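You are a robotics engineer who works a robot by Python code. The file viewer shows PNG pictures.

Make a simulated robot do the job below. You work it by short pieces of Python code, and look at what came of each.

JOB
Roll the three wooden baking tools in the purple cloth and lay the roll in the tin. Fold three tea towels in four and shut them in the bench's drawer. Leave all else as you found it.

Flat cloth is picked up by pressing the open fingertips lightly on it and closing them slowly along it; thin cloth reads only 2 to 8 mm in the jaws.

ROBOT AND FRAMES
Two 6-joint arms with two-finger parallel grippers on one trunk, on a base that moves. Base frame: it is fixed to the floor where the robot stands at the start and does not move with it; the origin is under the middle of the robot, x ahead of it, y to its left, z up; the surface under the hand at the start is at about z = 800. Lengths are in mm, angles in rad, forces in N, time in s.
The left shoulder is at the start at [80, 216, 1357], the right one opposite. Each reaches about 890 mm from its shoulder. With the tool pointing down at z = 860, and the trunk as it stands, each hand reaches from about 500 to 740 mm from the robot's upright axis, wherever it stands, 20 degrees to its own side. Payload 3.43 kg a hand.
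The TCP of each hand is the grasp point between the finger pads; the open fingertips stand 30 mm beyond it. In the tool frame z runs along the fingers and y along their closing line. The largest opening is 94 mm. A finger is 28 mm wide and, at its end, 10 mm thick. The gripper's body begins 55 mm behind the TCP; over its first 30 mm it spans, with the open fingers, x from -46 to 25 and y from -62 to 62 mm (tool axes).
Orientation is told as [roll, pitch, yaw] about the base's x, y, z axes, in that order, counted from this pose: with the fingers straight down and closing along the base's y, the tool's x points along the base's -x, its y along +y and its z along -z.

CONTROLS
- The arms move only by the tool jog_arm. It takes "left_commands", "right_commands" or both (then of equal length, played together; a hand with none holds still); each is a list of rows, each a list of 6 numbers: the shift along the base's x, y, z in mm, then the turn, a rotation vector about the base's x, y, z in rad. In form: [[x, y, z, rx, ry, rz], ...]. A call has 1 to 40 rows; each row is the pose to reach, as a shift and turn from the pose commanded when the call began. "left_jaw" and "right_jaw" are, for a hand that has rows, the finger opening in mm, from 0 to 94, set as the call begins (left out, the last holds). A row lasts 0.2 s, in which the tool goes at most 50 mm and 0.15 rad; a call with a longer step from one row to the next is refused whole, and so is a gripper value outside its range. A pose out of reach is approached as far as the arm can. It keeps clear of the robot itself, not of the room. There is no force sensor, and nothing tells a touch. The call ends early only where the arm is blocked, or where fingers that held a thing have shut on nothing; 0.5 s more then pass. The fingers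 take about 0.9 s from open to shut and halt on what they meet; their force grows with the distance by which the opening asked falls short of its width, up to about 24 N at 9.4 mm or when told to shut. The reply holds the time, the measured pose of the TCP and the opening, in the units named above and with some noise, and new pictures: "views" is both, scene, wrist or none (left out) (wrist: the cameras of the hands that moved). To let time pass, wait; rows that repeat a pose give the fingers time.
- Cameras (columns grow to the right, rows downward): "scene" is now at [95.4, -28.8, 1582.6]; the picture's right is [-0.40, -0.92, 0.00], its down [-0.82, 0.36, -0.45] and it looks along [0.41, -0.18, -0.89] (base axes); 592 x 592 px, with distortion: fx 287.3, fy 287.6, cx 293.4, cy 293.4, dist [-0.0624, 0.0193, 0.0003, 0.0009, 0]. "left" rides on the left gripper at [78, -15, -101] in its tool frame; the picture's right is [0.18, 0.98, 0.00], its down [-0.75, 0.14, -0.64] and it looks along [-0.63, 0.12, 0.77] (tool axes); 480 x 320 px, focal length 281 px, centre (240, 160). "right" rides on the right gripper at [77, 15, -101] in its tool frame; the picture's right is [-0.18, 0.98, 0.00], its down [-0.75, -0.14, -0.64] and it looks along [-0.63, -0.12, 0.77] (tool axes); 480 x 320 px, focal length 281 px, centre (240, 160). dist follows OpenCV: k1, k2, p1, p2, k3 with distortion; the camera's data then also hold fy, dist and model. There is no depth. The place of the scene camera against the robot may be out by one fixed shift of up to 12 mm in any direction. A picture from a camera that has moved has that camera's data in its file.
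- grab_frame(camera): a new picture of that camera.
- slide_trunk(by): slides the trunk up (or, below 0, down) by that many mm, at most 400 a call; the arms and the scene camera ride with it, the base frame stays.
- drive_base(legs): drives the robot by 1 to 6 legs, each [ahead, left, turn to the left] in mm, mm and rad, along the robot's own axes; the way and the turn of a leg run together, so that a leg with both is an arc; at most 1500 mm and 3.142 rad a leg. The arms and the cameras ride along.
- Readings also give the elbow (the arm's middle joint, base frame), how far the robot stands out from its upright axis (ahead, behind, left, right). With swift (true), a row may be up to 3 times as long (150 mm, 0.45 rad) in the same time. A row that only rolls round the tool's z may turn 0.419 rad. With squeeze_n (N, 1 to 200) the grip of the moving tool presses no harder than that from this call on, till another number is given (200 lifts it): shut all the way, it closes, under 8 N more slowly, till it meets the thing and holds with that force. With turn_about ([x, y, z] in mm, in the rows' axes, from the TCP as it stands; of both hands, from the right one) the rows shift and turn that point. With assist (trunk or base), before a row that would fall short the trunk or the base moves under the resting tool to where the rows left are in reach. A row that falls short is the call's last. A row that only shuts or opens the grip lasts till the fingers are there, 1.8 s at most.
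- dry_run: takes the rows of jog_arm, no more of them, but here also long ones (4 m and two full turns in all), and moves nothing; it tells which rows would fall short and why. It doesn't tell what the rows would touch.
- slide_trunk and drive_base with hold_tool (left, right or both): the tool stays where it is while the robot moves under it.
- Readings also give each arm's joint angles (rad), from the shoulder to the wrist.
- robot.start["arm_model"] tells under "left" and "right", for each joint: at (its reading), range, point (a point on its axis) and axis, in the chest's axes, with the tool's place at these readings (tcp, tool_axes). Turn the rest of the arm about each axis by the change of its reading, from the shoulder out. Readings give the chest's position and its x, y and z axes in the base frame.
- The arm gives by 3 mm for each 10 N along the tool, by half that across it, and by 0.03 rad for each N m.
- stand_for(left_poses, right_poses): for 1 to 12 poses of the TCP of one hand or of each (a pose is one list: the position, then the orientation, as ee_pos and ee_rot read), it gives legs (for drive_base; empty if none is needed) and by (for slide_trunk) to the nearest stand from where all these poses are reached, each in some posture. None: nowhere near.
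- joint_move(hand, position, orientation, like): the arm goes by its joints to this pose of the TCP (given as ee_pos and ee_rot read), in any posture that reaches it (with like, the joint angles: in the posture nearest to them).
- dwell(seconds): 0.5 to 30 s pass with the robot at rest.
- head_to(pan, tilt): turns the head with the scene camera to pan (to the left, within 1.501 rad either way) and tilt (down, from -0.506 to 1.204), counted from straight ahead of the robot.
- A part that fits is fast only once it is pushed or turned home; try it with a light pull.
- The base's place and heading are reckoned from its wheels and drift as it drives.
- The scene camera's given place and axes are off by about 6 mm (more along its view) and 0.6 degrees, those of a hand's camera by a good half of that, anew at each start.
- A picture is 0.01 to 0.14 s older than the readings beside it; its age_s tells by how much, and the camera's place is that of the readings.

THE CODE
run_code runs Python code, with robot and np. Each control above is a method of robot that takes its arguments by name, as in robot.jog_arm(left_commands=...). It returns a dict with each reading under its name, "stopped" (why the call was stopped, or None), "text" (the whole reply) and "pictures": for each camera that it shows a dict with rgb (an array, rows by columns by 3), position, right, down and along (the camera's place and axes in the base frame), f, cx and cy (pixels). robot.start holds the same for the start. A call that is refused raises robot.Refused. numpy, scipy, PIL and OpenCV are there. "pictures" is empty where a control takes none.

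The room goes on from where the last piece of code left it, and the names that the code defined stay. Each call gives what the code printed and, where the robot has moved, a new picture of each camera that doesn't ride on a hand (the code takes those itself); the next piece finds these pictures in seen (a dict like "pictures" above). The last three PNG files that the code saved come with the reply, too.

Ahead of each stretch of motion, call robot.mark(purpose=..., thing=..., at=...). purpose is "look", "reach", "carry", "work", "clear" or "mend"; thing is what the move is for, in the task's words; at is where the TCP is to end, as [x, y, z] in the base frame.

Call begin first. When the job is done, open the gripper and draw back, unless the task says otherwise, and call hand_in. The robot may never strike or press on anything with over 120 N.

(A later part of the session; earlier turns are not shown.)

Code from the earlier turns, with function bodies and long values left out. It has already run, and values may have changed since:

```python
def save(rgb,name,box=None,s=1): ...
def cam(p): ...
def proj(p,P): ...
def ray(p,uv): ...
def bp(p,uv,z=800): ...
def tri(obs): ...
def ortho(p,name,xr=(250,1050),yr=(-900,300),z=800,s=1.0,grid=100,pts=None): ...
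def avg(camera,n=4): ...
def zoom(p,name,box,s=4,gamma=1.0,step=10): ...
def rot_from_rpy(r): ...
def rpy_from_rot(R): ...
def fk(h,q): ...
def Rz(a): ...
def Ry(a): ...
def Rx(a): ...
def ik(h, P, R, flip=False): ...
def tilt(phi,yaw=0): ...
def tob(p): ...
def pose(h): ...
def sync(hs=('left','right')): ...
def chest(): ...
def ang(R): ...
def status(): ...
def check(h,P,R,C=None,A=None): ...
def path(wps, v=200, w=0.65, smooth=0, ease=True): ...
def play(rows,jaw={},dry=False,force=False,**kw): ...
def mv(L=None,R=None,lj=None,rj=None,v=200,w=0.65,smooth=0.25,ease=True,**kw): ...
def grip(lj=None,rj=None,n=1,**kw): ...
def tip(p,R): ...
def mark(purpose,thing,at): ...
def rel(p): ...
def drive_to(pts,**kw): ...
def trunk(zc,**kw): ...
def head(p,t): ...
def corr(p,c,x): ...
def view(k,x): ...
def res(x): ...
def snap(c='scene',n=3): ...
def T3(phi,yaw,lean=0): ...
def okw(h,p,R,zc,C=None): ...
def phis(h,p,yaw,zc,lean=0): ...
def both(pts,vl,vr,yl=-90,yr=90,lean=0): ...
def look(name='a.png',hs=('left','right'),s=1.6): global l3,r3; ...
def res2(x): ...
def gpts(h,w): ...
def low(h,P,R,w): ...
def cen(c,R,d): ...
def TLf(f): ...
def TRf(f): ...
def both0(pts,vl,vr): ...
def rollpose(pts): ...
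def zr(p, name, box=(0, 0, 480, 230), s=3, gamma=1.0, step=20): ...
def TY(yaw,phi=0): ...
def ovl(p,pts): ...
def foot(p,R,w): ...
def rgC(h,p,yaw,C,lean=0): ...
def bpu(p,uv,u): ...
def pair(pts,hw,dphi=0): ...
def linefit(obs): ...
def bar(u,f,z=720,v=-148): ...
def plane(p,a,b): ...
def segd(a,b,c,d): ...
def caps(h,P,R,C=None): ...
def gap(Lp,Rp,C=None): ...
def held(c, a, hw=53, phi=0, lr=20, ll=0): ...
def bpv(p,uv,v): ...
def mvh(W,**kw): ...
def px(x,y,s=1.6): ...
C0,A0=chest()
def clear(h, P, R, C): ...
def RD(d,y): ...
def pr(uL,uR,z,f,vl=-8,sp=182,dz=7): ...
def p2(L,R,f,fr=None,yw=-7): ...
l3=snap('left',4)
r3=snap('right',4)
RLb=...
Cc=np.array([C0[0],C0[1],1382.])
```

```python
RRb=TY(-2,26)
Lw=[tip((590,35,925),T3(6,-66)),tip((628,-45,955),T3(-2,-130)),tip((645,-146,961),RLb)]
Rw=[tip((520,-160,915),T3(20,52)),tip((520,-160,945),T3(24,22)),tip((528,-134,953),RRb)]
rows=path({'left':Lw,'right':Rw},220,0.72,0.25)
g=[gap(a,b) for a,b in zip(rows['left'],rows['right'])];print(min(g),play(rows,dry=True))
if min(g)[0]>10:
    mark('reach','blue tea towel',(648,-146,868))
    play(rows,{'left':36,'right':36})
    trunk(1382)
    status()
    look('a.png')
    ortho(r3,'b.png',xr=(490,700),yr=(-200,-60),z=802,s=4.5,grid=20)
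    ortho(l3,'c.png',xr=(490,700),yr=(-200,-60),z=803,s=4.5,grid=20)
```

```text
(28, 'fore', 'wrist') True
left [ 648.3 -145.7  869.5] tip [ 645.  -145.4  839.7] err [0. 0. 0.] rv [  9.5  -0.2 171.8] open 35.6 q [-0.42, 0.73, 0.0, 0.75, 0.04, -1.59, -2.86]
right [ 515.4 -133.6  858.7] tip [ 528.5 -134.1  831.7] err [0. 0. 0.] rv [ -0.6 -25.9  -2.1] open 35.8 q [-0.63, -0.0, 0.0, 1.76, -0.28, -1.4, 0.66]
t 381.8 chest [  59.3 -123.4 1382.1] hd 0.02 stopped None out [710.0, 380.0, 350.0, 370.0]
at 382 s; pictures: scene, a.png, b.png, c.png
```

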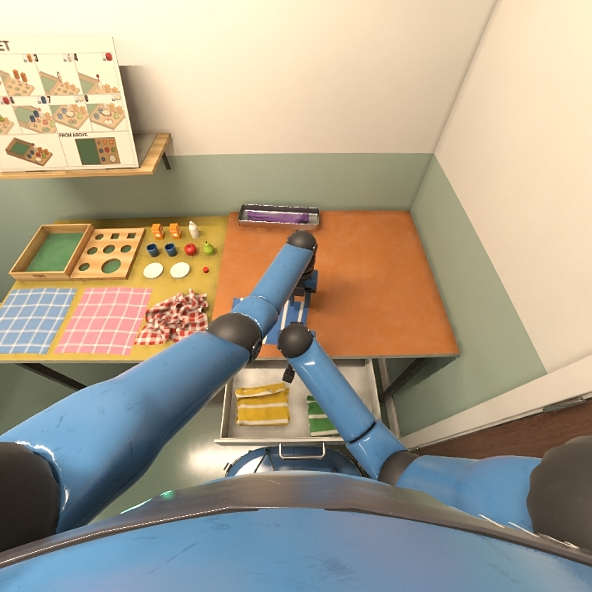

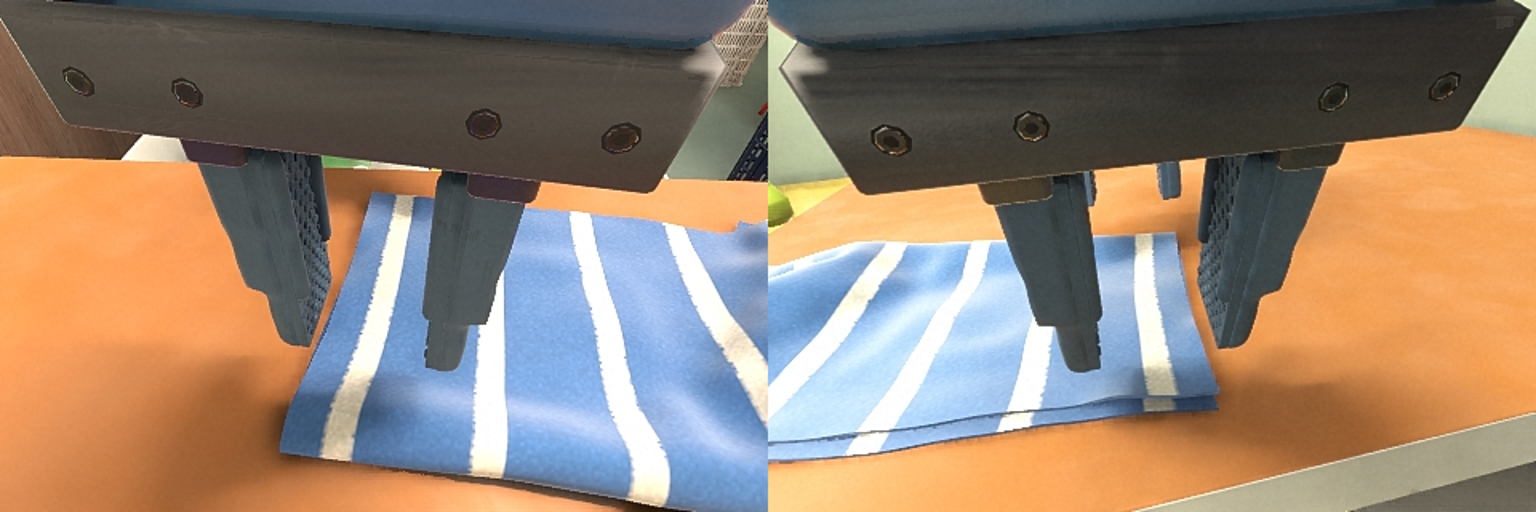

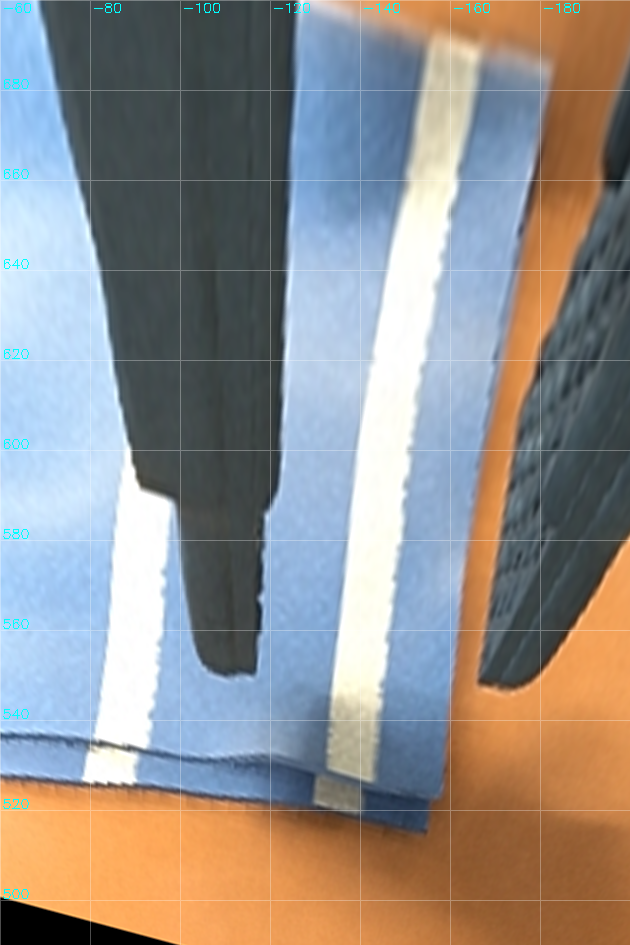

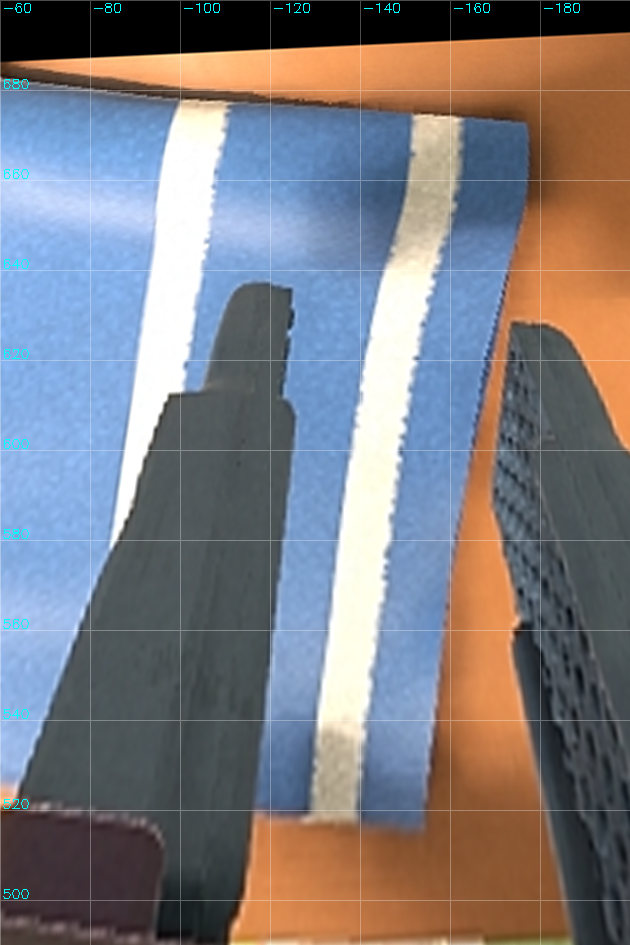

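```python
mark('reach','blue tea towel',(648,-134,831))
pL=np.array([645,-148,800.8]);pR=np.array([546,-132,805.4])
mv([tip(pL+[0,0,15],RLb),tip(pL,RLb)],[tip(pR+[0,0,13],RRb),tip(pR,RRb)],v=[80,35],smooth=0)
status()
n=9
rows={'left':[tip(pL+np.array([1.95,13.9,0])*min(1,(i+1)/8),RLb) for i in range(n)],'right':[tip(pR+np.array([0.5,14,0])*min(1,(i+1)/8),RRb) for i in range(n)]}
play(rows,{'left':0,'right':0},squeeze_n=7)
status()
l3=snap('left',2);r3=snap('right',2)
zr(l3,'a.png',box=(150,50,340,190),s=5,gamma=0.7)
zr(r3,'b.png',box=(150,50,340,190),s=5,gamma=0.7)
```

```text
left [ 648.6 -148.9  833.1] tip [ 645.3 -148.6  803.3] err [ 0.2 -0.5  2.5] rv [  9.3  -0.2 171.8] open 35.6 q [-0.43, 0.83, 0.0, 0.43, 0.04, -1.37, -2.86]
right [ 532.8 -130.9  835.1] tip [ 546.  -131.3  808.2] err [-0.1  0.6  2.7] rv [ -0.2 -26.2  -2.2] open 35.8 q [-0.6, 0.04, 0.0, 1.64, -0.27, -1.31, 0.66]
t 383.3 chest [  57.6 -123.4 1382.3] hd 0.02 stopped None out [710.0, 380.0, 350.0, 370.0]
left [ 650.5 -135.2  833.2] tip [ 647.2 -135.1  803.4] err [ 0.2 -0.8  2.6] rv [  9.3   0.1 171.8] open 2.5 q [-0.4, 0.79, 0.0, 0.52, 0.04, -1.41, -2.88]
right [ 533.5 -116.7  835.2] tip [ 546.8 -116.9  808.3] err [0.1 0.9 2.8] rv [  0.  -26.4  -2.2] open 4.5 q [-0.64, 0.06, 0.0, 1.62, -0.28, -1.31, 0.7]
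t 385.9 chest [  57.9 -123.6 1382.1] hd 0.03 stopped None out [710.0, 380.0, 350.0, 370.0]
at 386 s; pictures: scene, a.png, b.png
```

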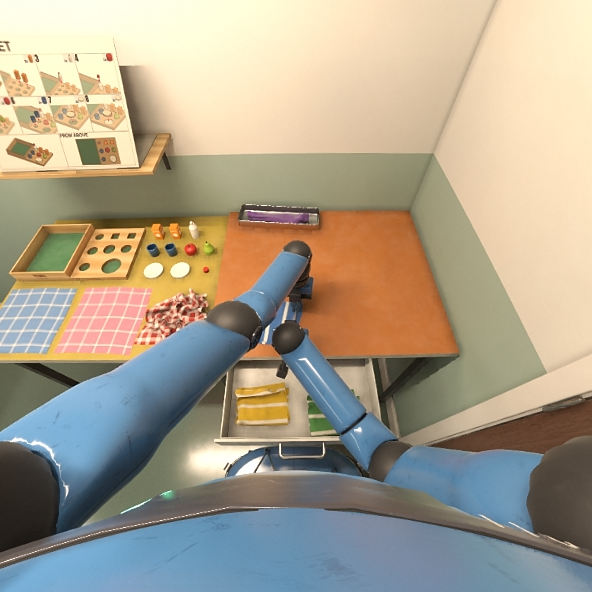

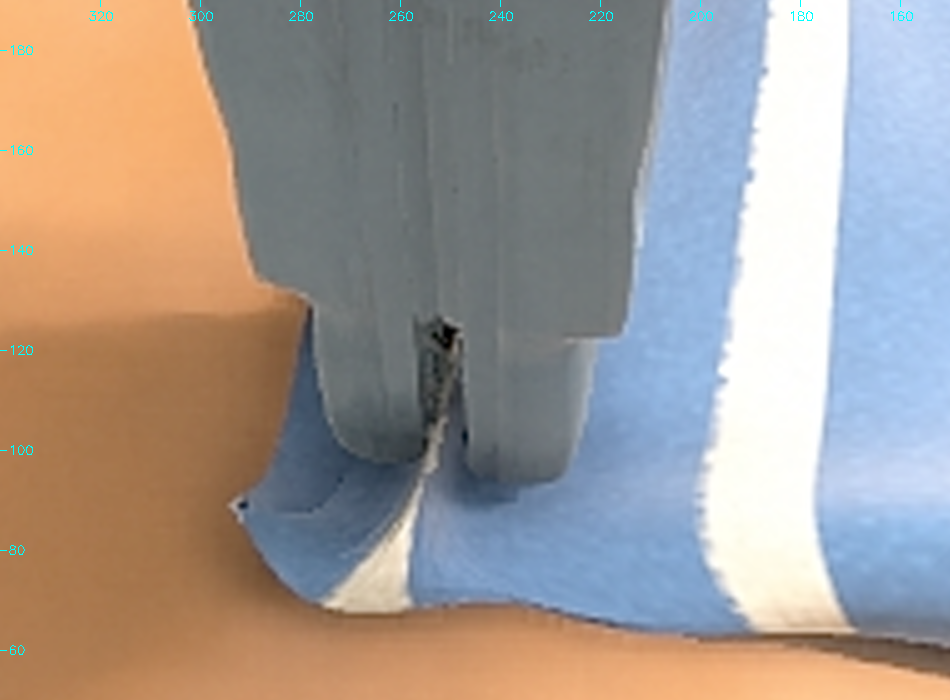

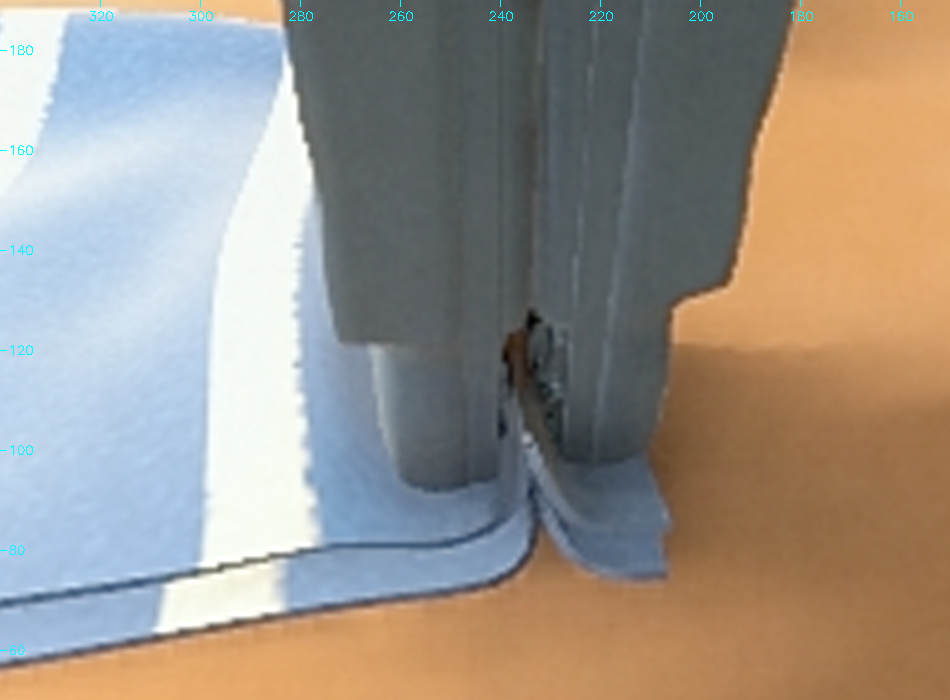

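```python
mark('carry','blue tea towel',(462,-140,1052))
qL=pL+[1.95,13.9,0];qR=pR+[0.5,14,0]
Lc=[tip(qL+[0,0,z],RLb) for z in (1.2,1.2,2.4,12,28,38)]
Rc=[tip(qR+[-d,0,z],RRb) for d,z in ((0,1.2),(0,1.2),(0,2.4),(0.5,10),(1,22),(1.5,30))]
play({'left':Lc,'right':Rc},{'left':0,'right':0},squeeze_n=22)
status()
look('a.png')
vc=-140;hw=52
seq=[held((580,-120,1000),18,hw=hw,phi=4,lr=23,ll=5),held((522,-125,1024),58,hw=hw,phi=7,lr=19,ll=4),held((462,vc,1022),86,hw=hw,phi=9,lr=17,ll=4)]
print([gap(*w,np.array([C0[0],C0[1],1500.])) for w in seq])
```

```text
left [ 649.2 -133.5  868. ] tip [ 645.8 -133.3  838.2] err [-1.1  0.9 -0.6] rv [  9.7  -0.1 171.8] open 2.5 q [-0.4, 0.71, 0.0, 0.78, 0.04, -1.6, -2.88]
right [ 532.3 -117.6  861.7] tip [ 545.5 -118.1  834.7] err [ 0.5 -0.  -0.7] rv [ -0.5 -26.   -2.2] open 3.4 q [-0.64, 0.06, 0.0, 1.7, -0.28, -1.4, 0.67]
t 387.7 chest [  59.9 -123.3 1382. ] hd 0.02 stopped None out [710.0, 380.0, 350.0, 370.0]
[(45, 'fore', 'wrist'), (39, 'blk', 'blk'), (36, 'blk', 'blk')]
at 388 s; pictures: scene, a.png
```

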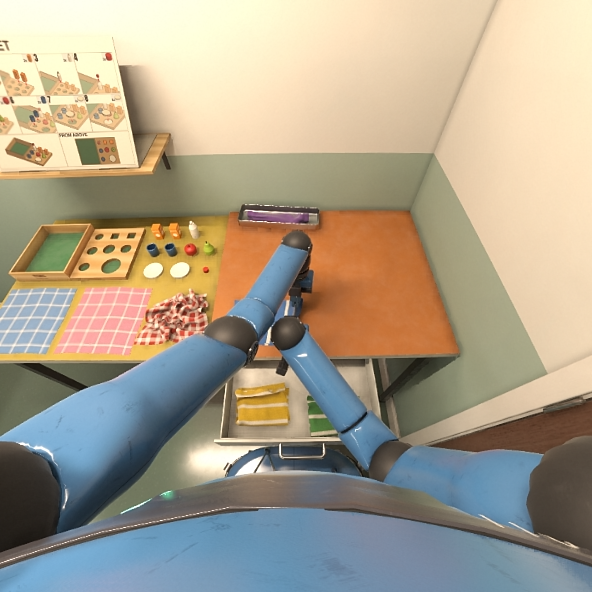

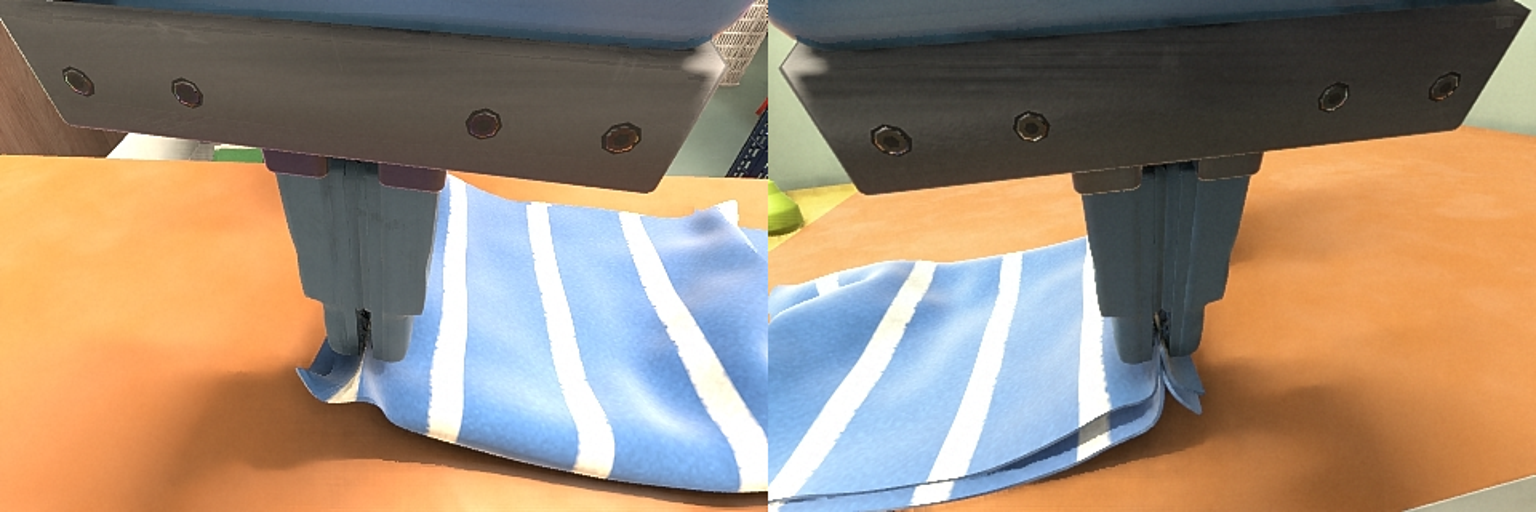

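```python
trunk(1500)
rows=path({'left':[w[0] for w in seq],'right':[w[1] for w in seq]},160,0.6,0.25)
print(min(gap(a,b) for a,b in zip(rows['left'],rows['right'])))
play(rows)
status()
look('a.png')
s=snap('scene',3)
zoom(s,'b.png',(220,300,400,470),s=5,gamma=0.7)
```

```text
(10, 'fore', 'wrist')
left [ 461.   -87.3 1053.4] tip [ 465.4  -89.6 1023.8] err [-0.  -1.2  1.3] rv [  3.6 -10.1 -94. ] open 2.5 q [-0.51, 0.0, 0.0, 2.06, -0.01, -1.9, -1.14]
right [ 451.9 -200.2 1053.5] tip [ 456.7 -191.4 1025.2] err [-0.9  0.4  0.5] rv [  6.5 -20.6  86.9] open 3.4 q [-0.27, -0.13, 0.0, 2.17, 0.25, -1.79, -1.17]
t 393.5 chest [  59.5 -123.4 1500.1] hd 0.02 stopped None out [440.0, 380.0, 350.0, 370.0]
at 395 s; pictures: scene, a.png, b.png
```

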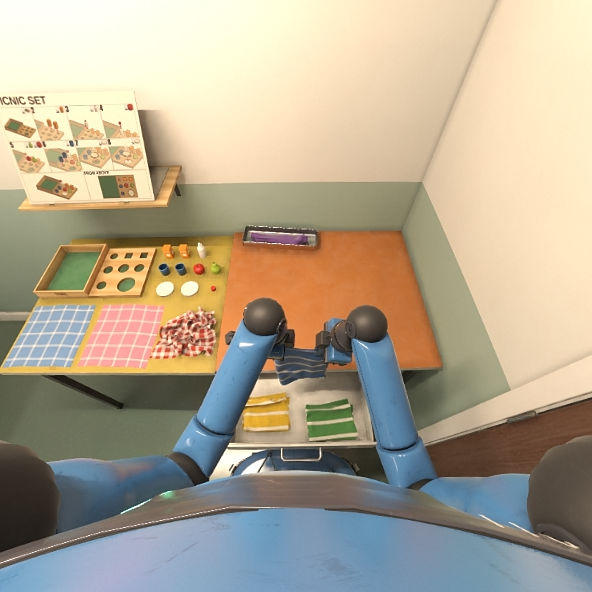

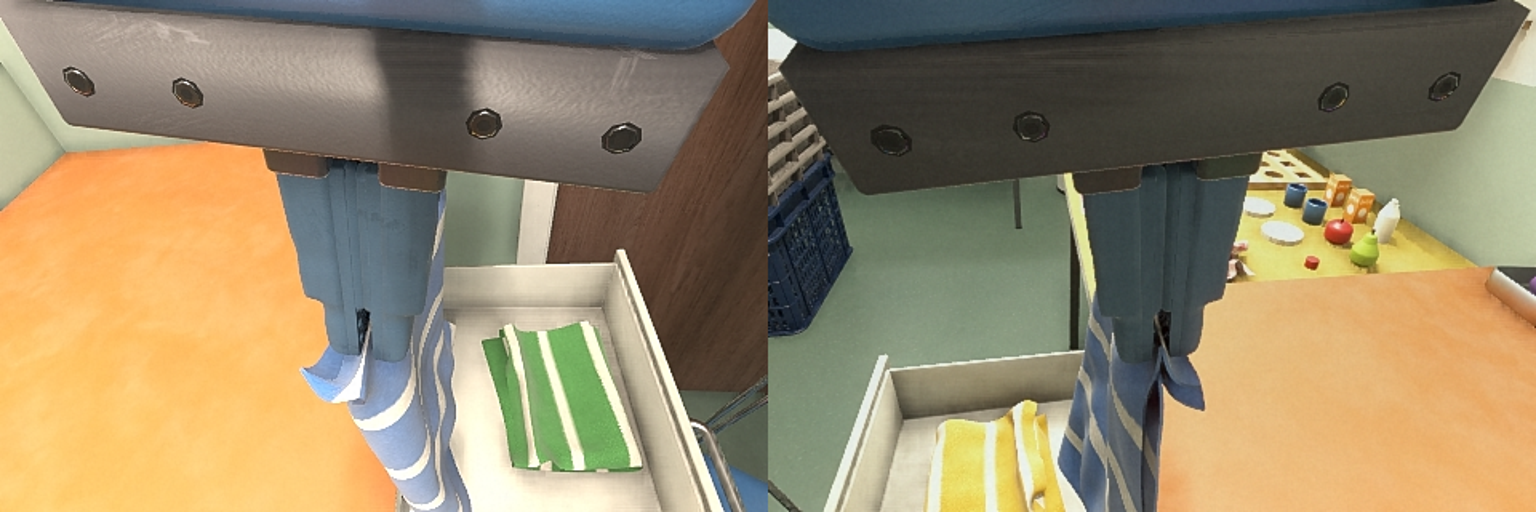

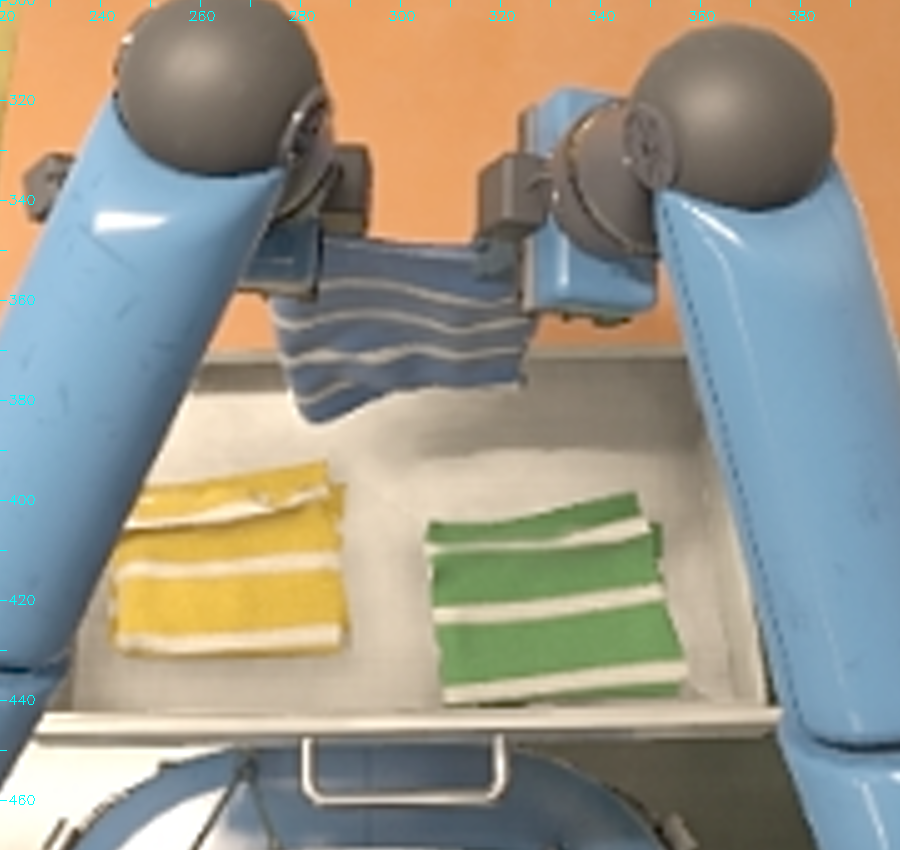

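```python
s=snap('scene',8);l3=snap('left',5);r3=snap('right',5)
zoom(s,'a.png',(268,340,338,392),s=16,gamma=0.6,step=5)
zr(l3,'b.png',box=(170,0,260,150),s=7,gamma=0.7,step=10)
zr(r3,'c.png',box=(210,0,310,150),s=7,gamma=0.5,step=10)
```

```text
at 395 s; pictures: a.png, b.png, c.png
```

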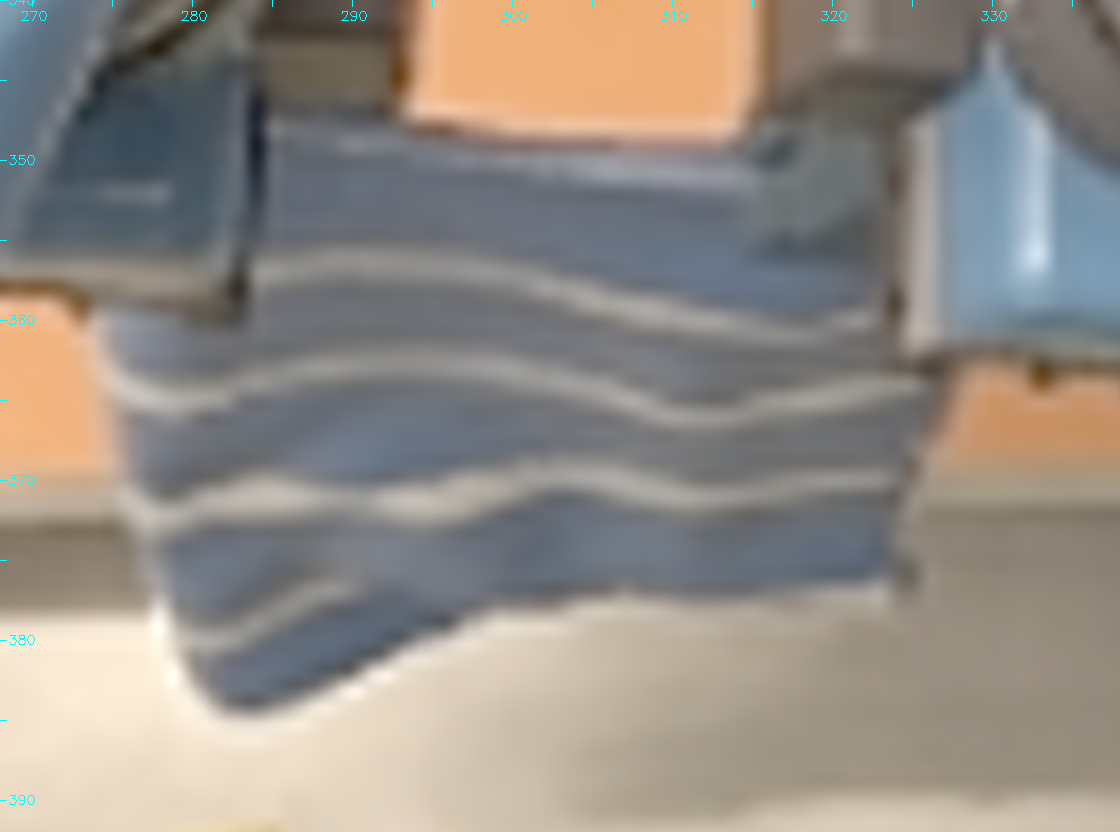

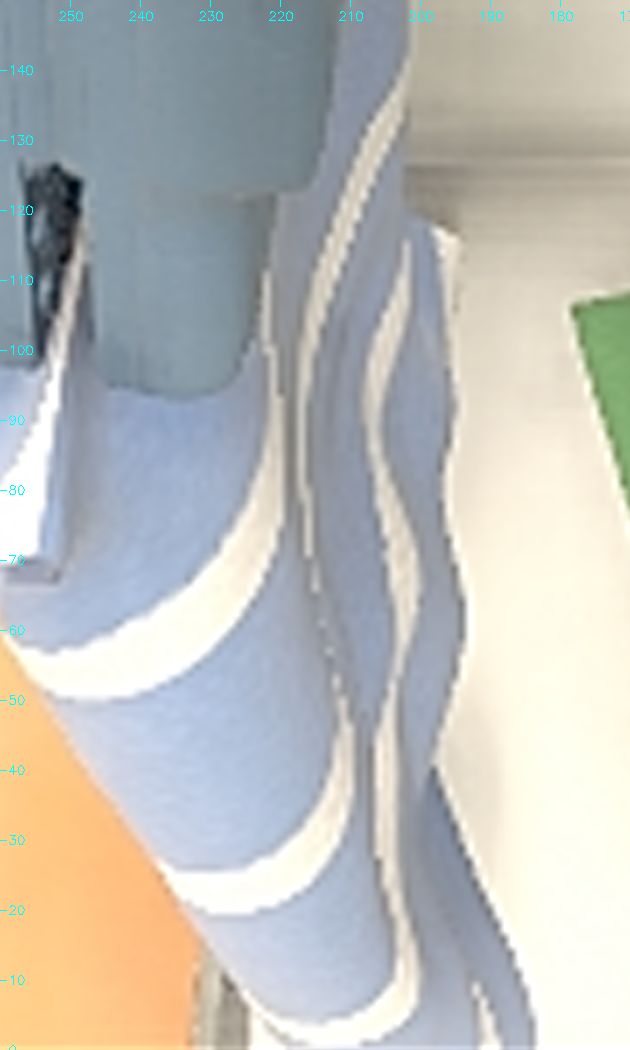

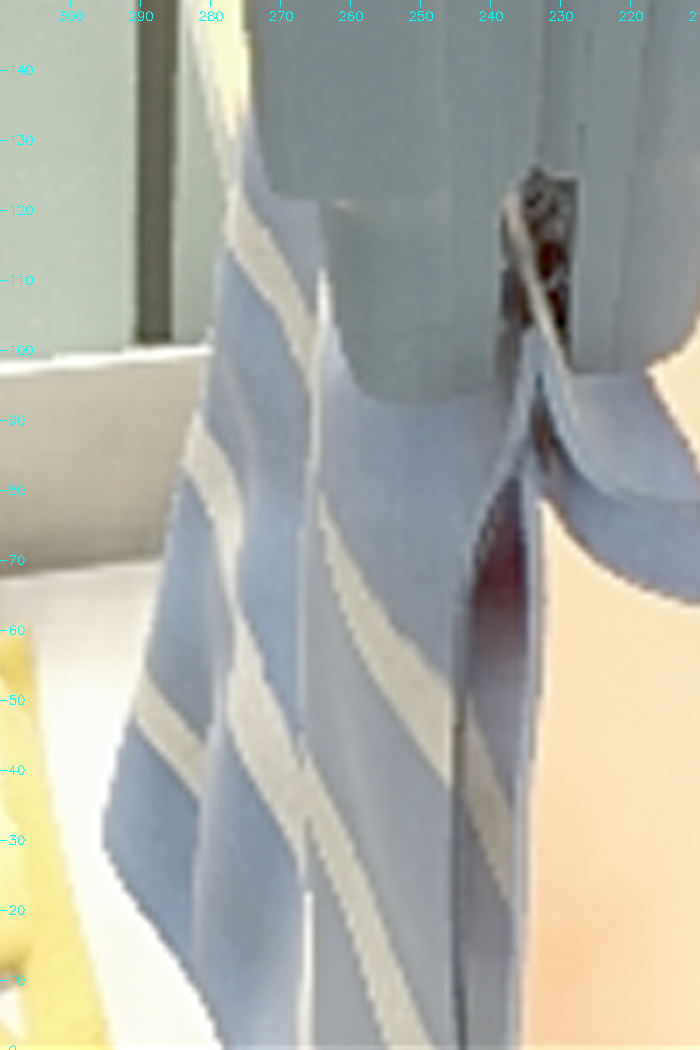

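```python
K=dict(hw=53,lr=17,ll=4)
mark('carry','blue tea towel',(464,vc,958))
mvh([held((466,vc,1010),76,phi=6,**K)],v=60)
trunk(1420)
status()
look('a.png')
s=snap('scene',4)
zoom(s,'b.png',(235,330,375,450),s=7,gamma=0.7)
for z in (700,715): print(z,bp(s,np.array([[282,385],[298,380],[322,380]]),z)[:,:2].round().tolist())
```

```text
left [476.1 -88.1 962.2] tip [478.6 -90.4 932.4] err [0. 0. 0.] rv [   1.3   -7.2 -104.1] open 2.5 q [-0.48, 0.06, 0.0, 1.96, 0.03, -1.92, -1.33]
right [ 447.4 -198.8  961.7] tip [ 452.4 -190.1  933.4] err [0. 0. 0.] rv [  7.6 -19.5  76.6] open 3.4 q [-0.29, -0.15, 0.0, 2.15, 0.23, -1.74, -0.99]
t 397.6 chest [  59.7 -123.5 1420.3] hd 0.02 stopped None out [470.0, 380.0, 350.0, 370.0]
700 [[445.0, -88.0], [461.0, -140.0], [460.0, -219.0]]
715 [[440.0, -88.0], [456.0, -140.0], [456.0, -217.0]]
at 398 s; pictures: scene, a.png, b.png
```

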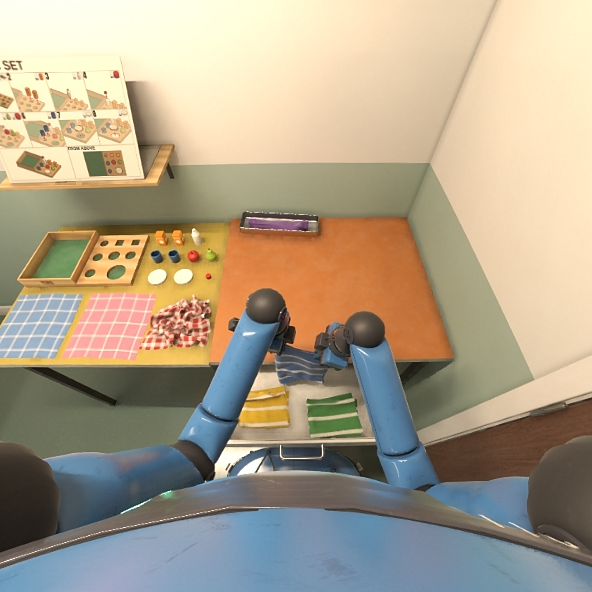

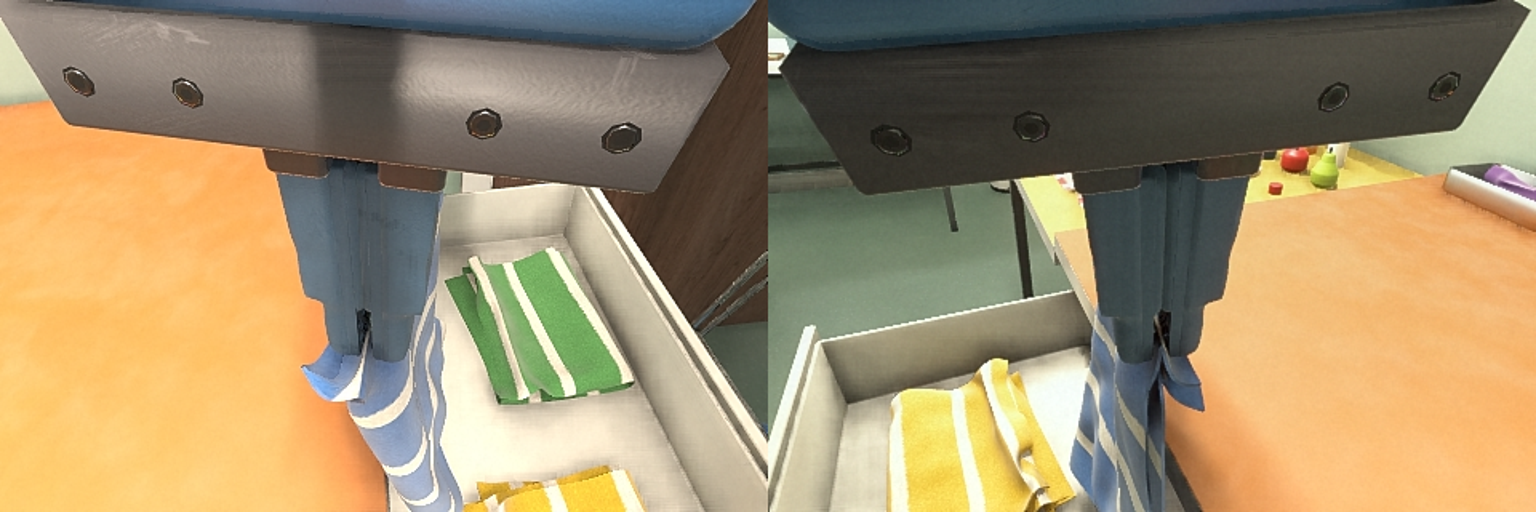

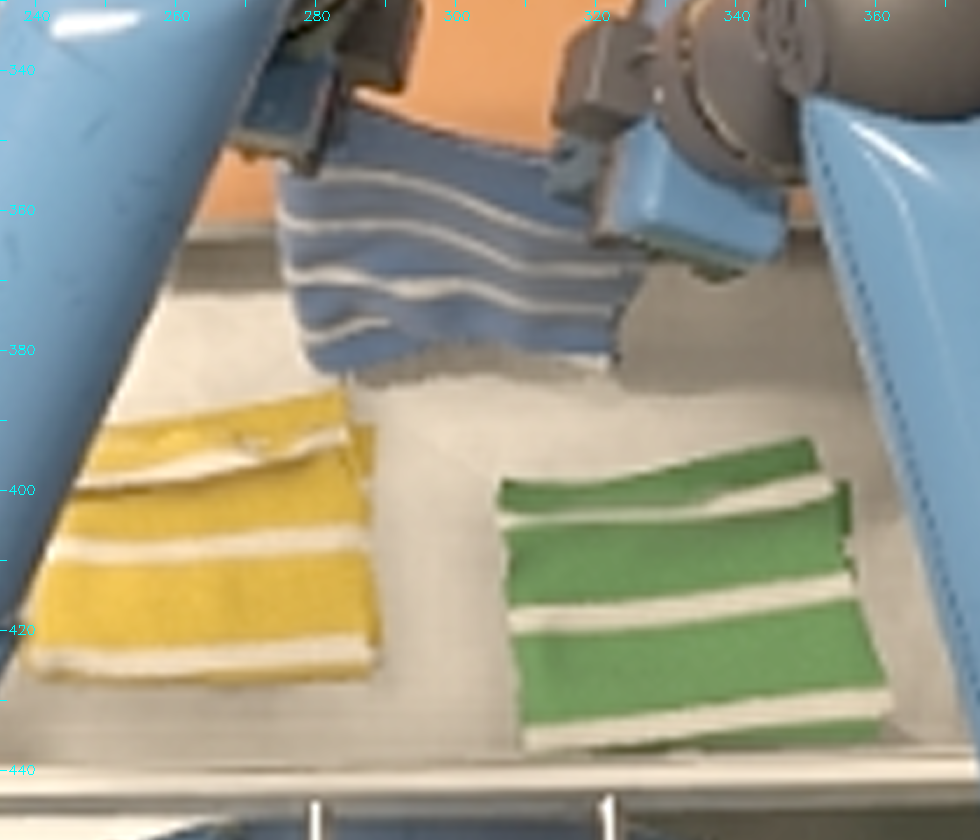

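```python
mark('work','blue tea towel',(333,vc,830))
mvh([held((438,vc,911),80,phi=4,**K),held((402,vc,877),84,phi=2,**K),held((364,vc,839),87,phi=-1,**K),held((330,vc,800),89,phi=-4,**K)],v=[200,200,170,130],smooth=0.1)
status()
look('a.png')
s=snap('scene',3)
ortho(r3,'b.png',xr=(290,490),yr=(-270,-30),z=703,s=3.5,grid=20)
ortho(l3,'c.png',xr=(290,490),yr=(-270,-30),z=703,s=3.5,grid=20)
```

```text
left [334.  -85.6 830.2] tip [332.  -87.8 800.3] err [ 1.  -0.7  0.4] rv [ -6.2  -0.3 -90.9] open 2.5 q [-0.66, -0.25, 0.0, 1.86, 0.1, -1.61, -0.92]
right [ 330.9 -201.   831.9] tip [ 328.9 -192.3  803.3] err [-0.3  0.7 -0.2] rv [16.4 -9.9 87.6] open 3.1 q [-0.36, -0.37, 0.0, 1.93, 0.3, -1.51, -1.19]
t 400.1 chest [  59.5 -123.3 1420.3] hd 0.02 stopped None out [340.0, 380.0, 350.0, 370.0]
at 400 s; pictures: scene, a.png, b.png, c.png
```

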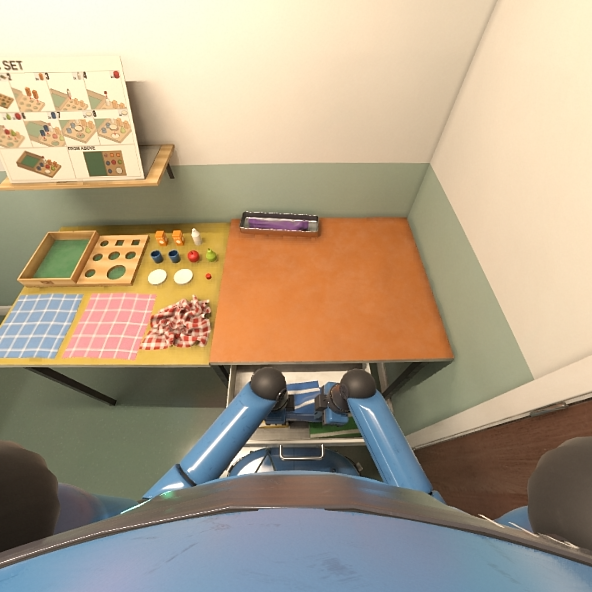

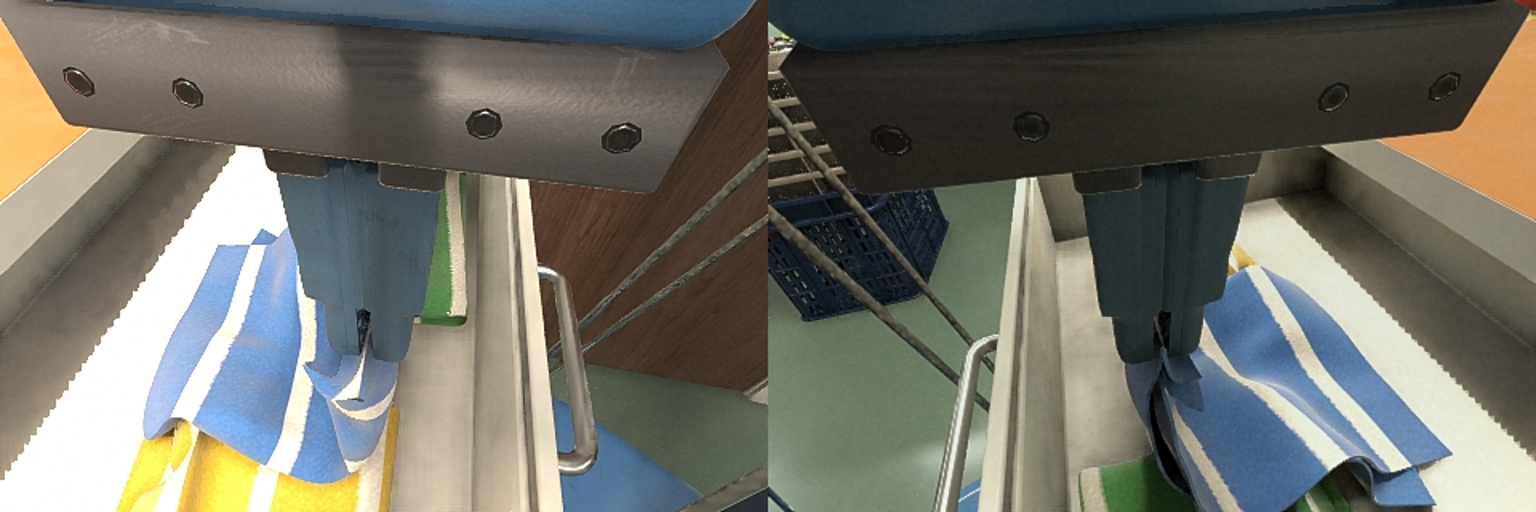

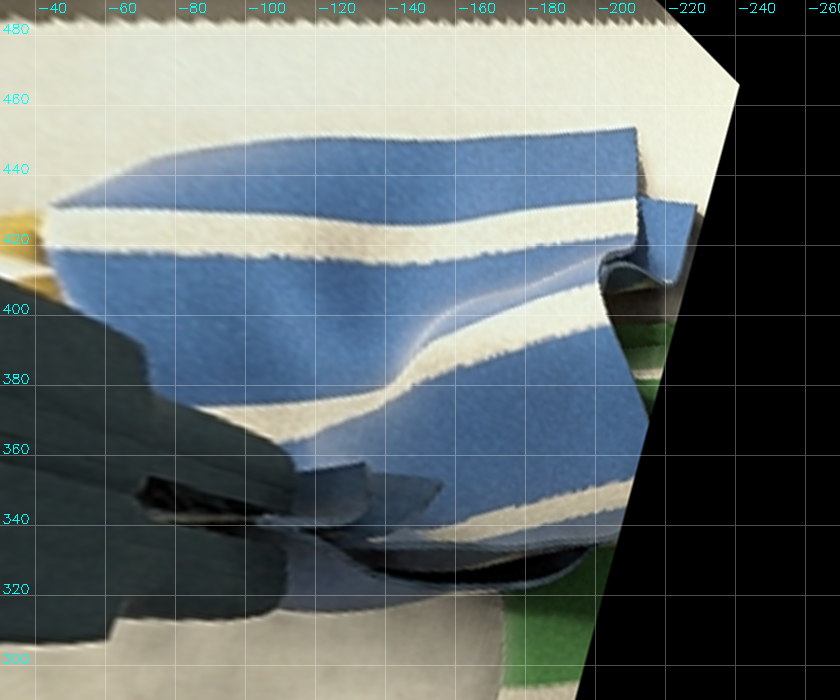

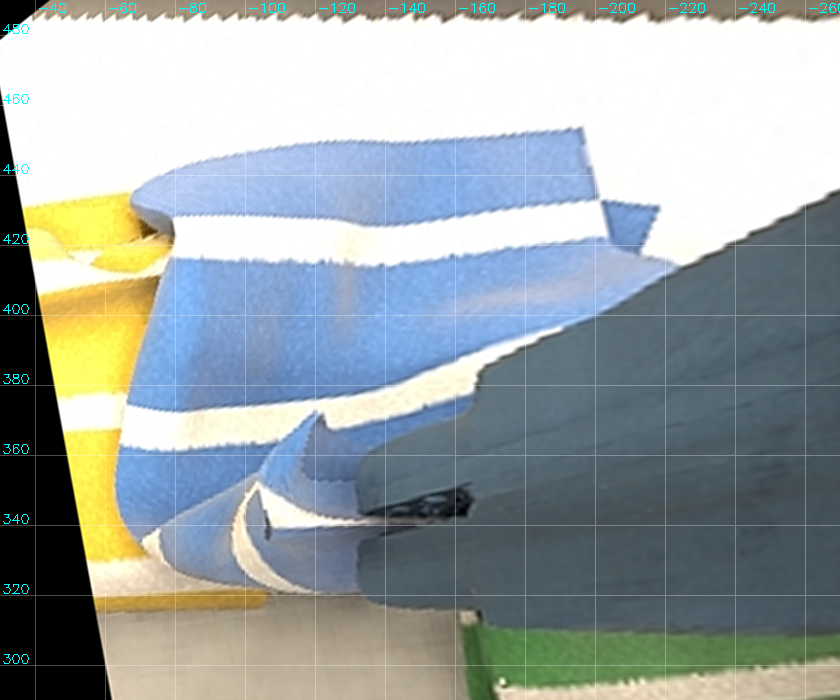

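```python
Lp,Rp=held((326,vc,812),93,phi=-4,**K)
Rp=(Rp[0]+[-9,0,9],Rp[1]);Lp=(Lp[0]+[4,0,-3],Lp[1])
mark('work','blue tea towel',(326,vc,845))
mv([Lp],[Rp],v=60)
status()
look('a.png')
ortho(r3,'b.png',xr=(290,490),yr=(-270,-30),z=703,s=3.5,grid=20)
ortho(l3,'c.png',xr=(290,490),yr=(-270,-30),z=703,s=3.5,grid=20)
```

```text
left [329.5 -85.5 839.1] tip [327.6 -87.9 809.3] err [ 0.3 -0.5  0. ] rv [ -6.4  -0.5 -86.7] open 2.5 q [-0.67, -0.26, 0.0, 1.9, 0.1, -1.63, -0.84]
right [ 322.3 -200.9  851.6] tip [ 319.9 -192.   823. ] err [-0.2  0.8 -1.2] rv [ 17.  -10.3  91.5] open 3.1 q [-0.37, -0.39, 0.0, 2.0, 0.31, -1.57, -1.23]
t 401.2 chest [  59.3 -123.3 1420.3] hd 0.02 stopped None out [340.0, 380.0, 350.0, 370.0]
at 401 s; pictures: scene, a.png, b.png, c.png
```

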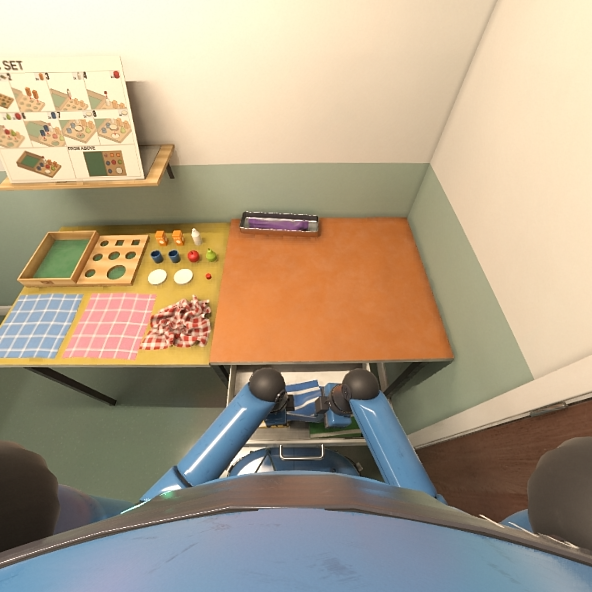

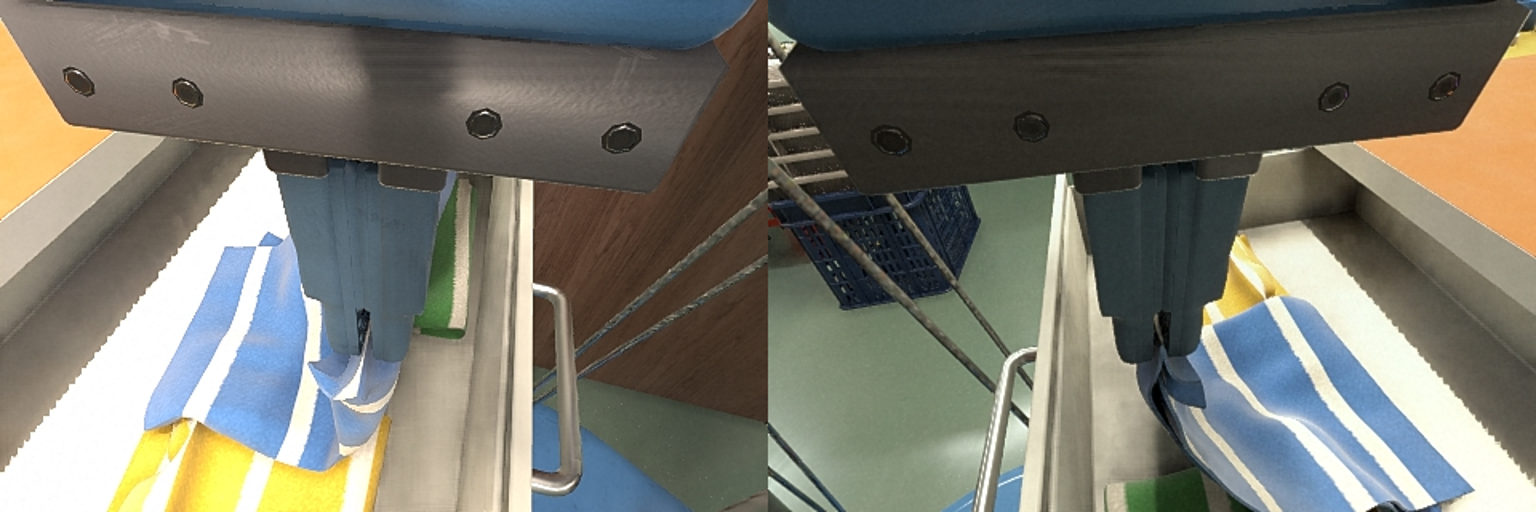

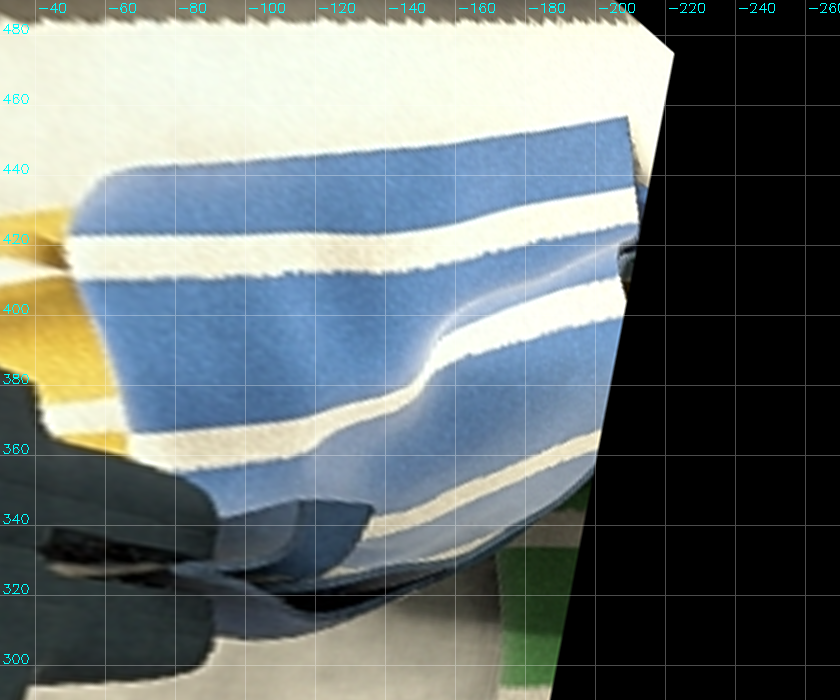

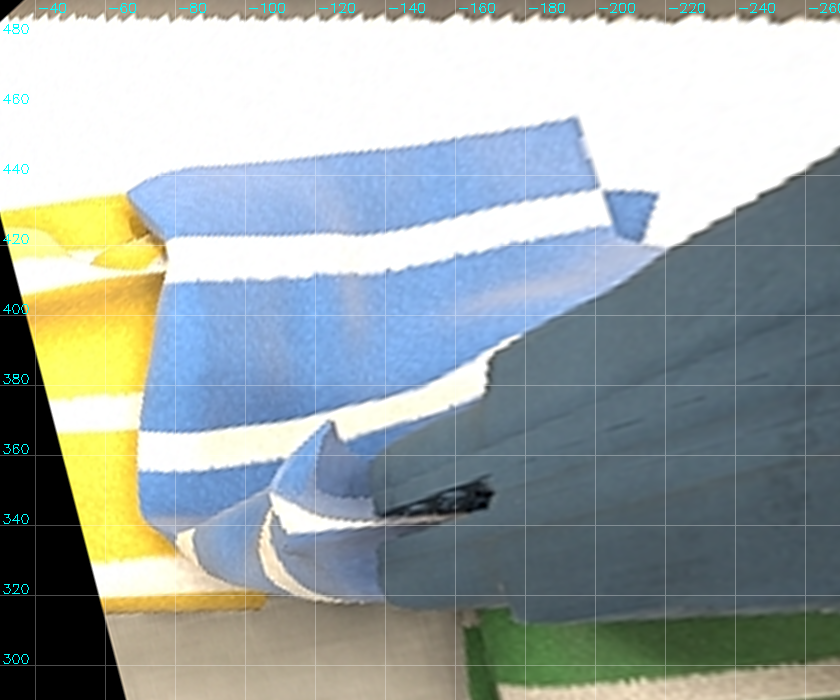

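```python
Rp=(Rp[0]+[-3,4,20],Rp[1]);Lp=(Lp[0]+[0,0,-3],Lp[1])
mv([Lp],[Rp],v=50)
status()
look('a.png')
s=snap('scene',4)
ortho(r3,'b.png',xr=(290,490),yr=(-270,-30),z=703,s=3.5,grid=20)
ortho(l3,'c.png',xr=(290,490),yr=(-270,-30),z=703,s=3.5,grid=20)
```

```text
left [329.8 -85.8 837.3] tip [327.9 -88.2 807.5] err [ 0.6 -0.8  1.2] rv [ -6.5  -0.6 -86.8] open 2.5 q [-0.67, -0.26, 0.0, 1.89, 0.1, -1.62, -0.84]
right [ 319.  -196.8  871.1] tip [ 316.6 -187.9  842.6] err [-0.5  0.9 -1.7] rv [ 17.1 -10.2  91.3] open 3.1 q [-0.39, -0.4, 0.0, 2.07, 0.31, -1.62, -1.19]
t 402.2 chest [  59.4 -123.3 1420.3] hd 0.02 stopped None out [340.0, 380.0, 350.0, 370.0]
at 402 s; pictures: scene, a.png, b.png, c.png
```

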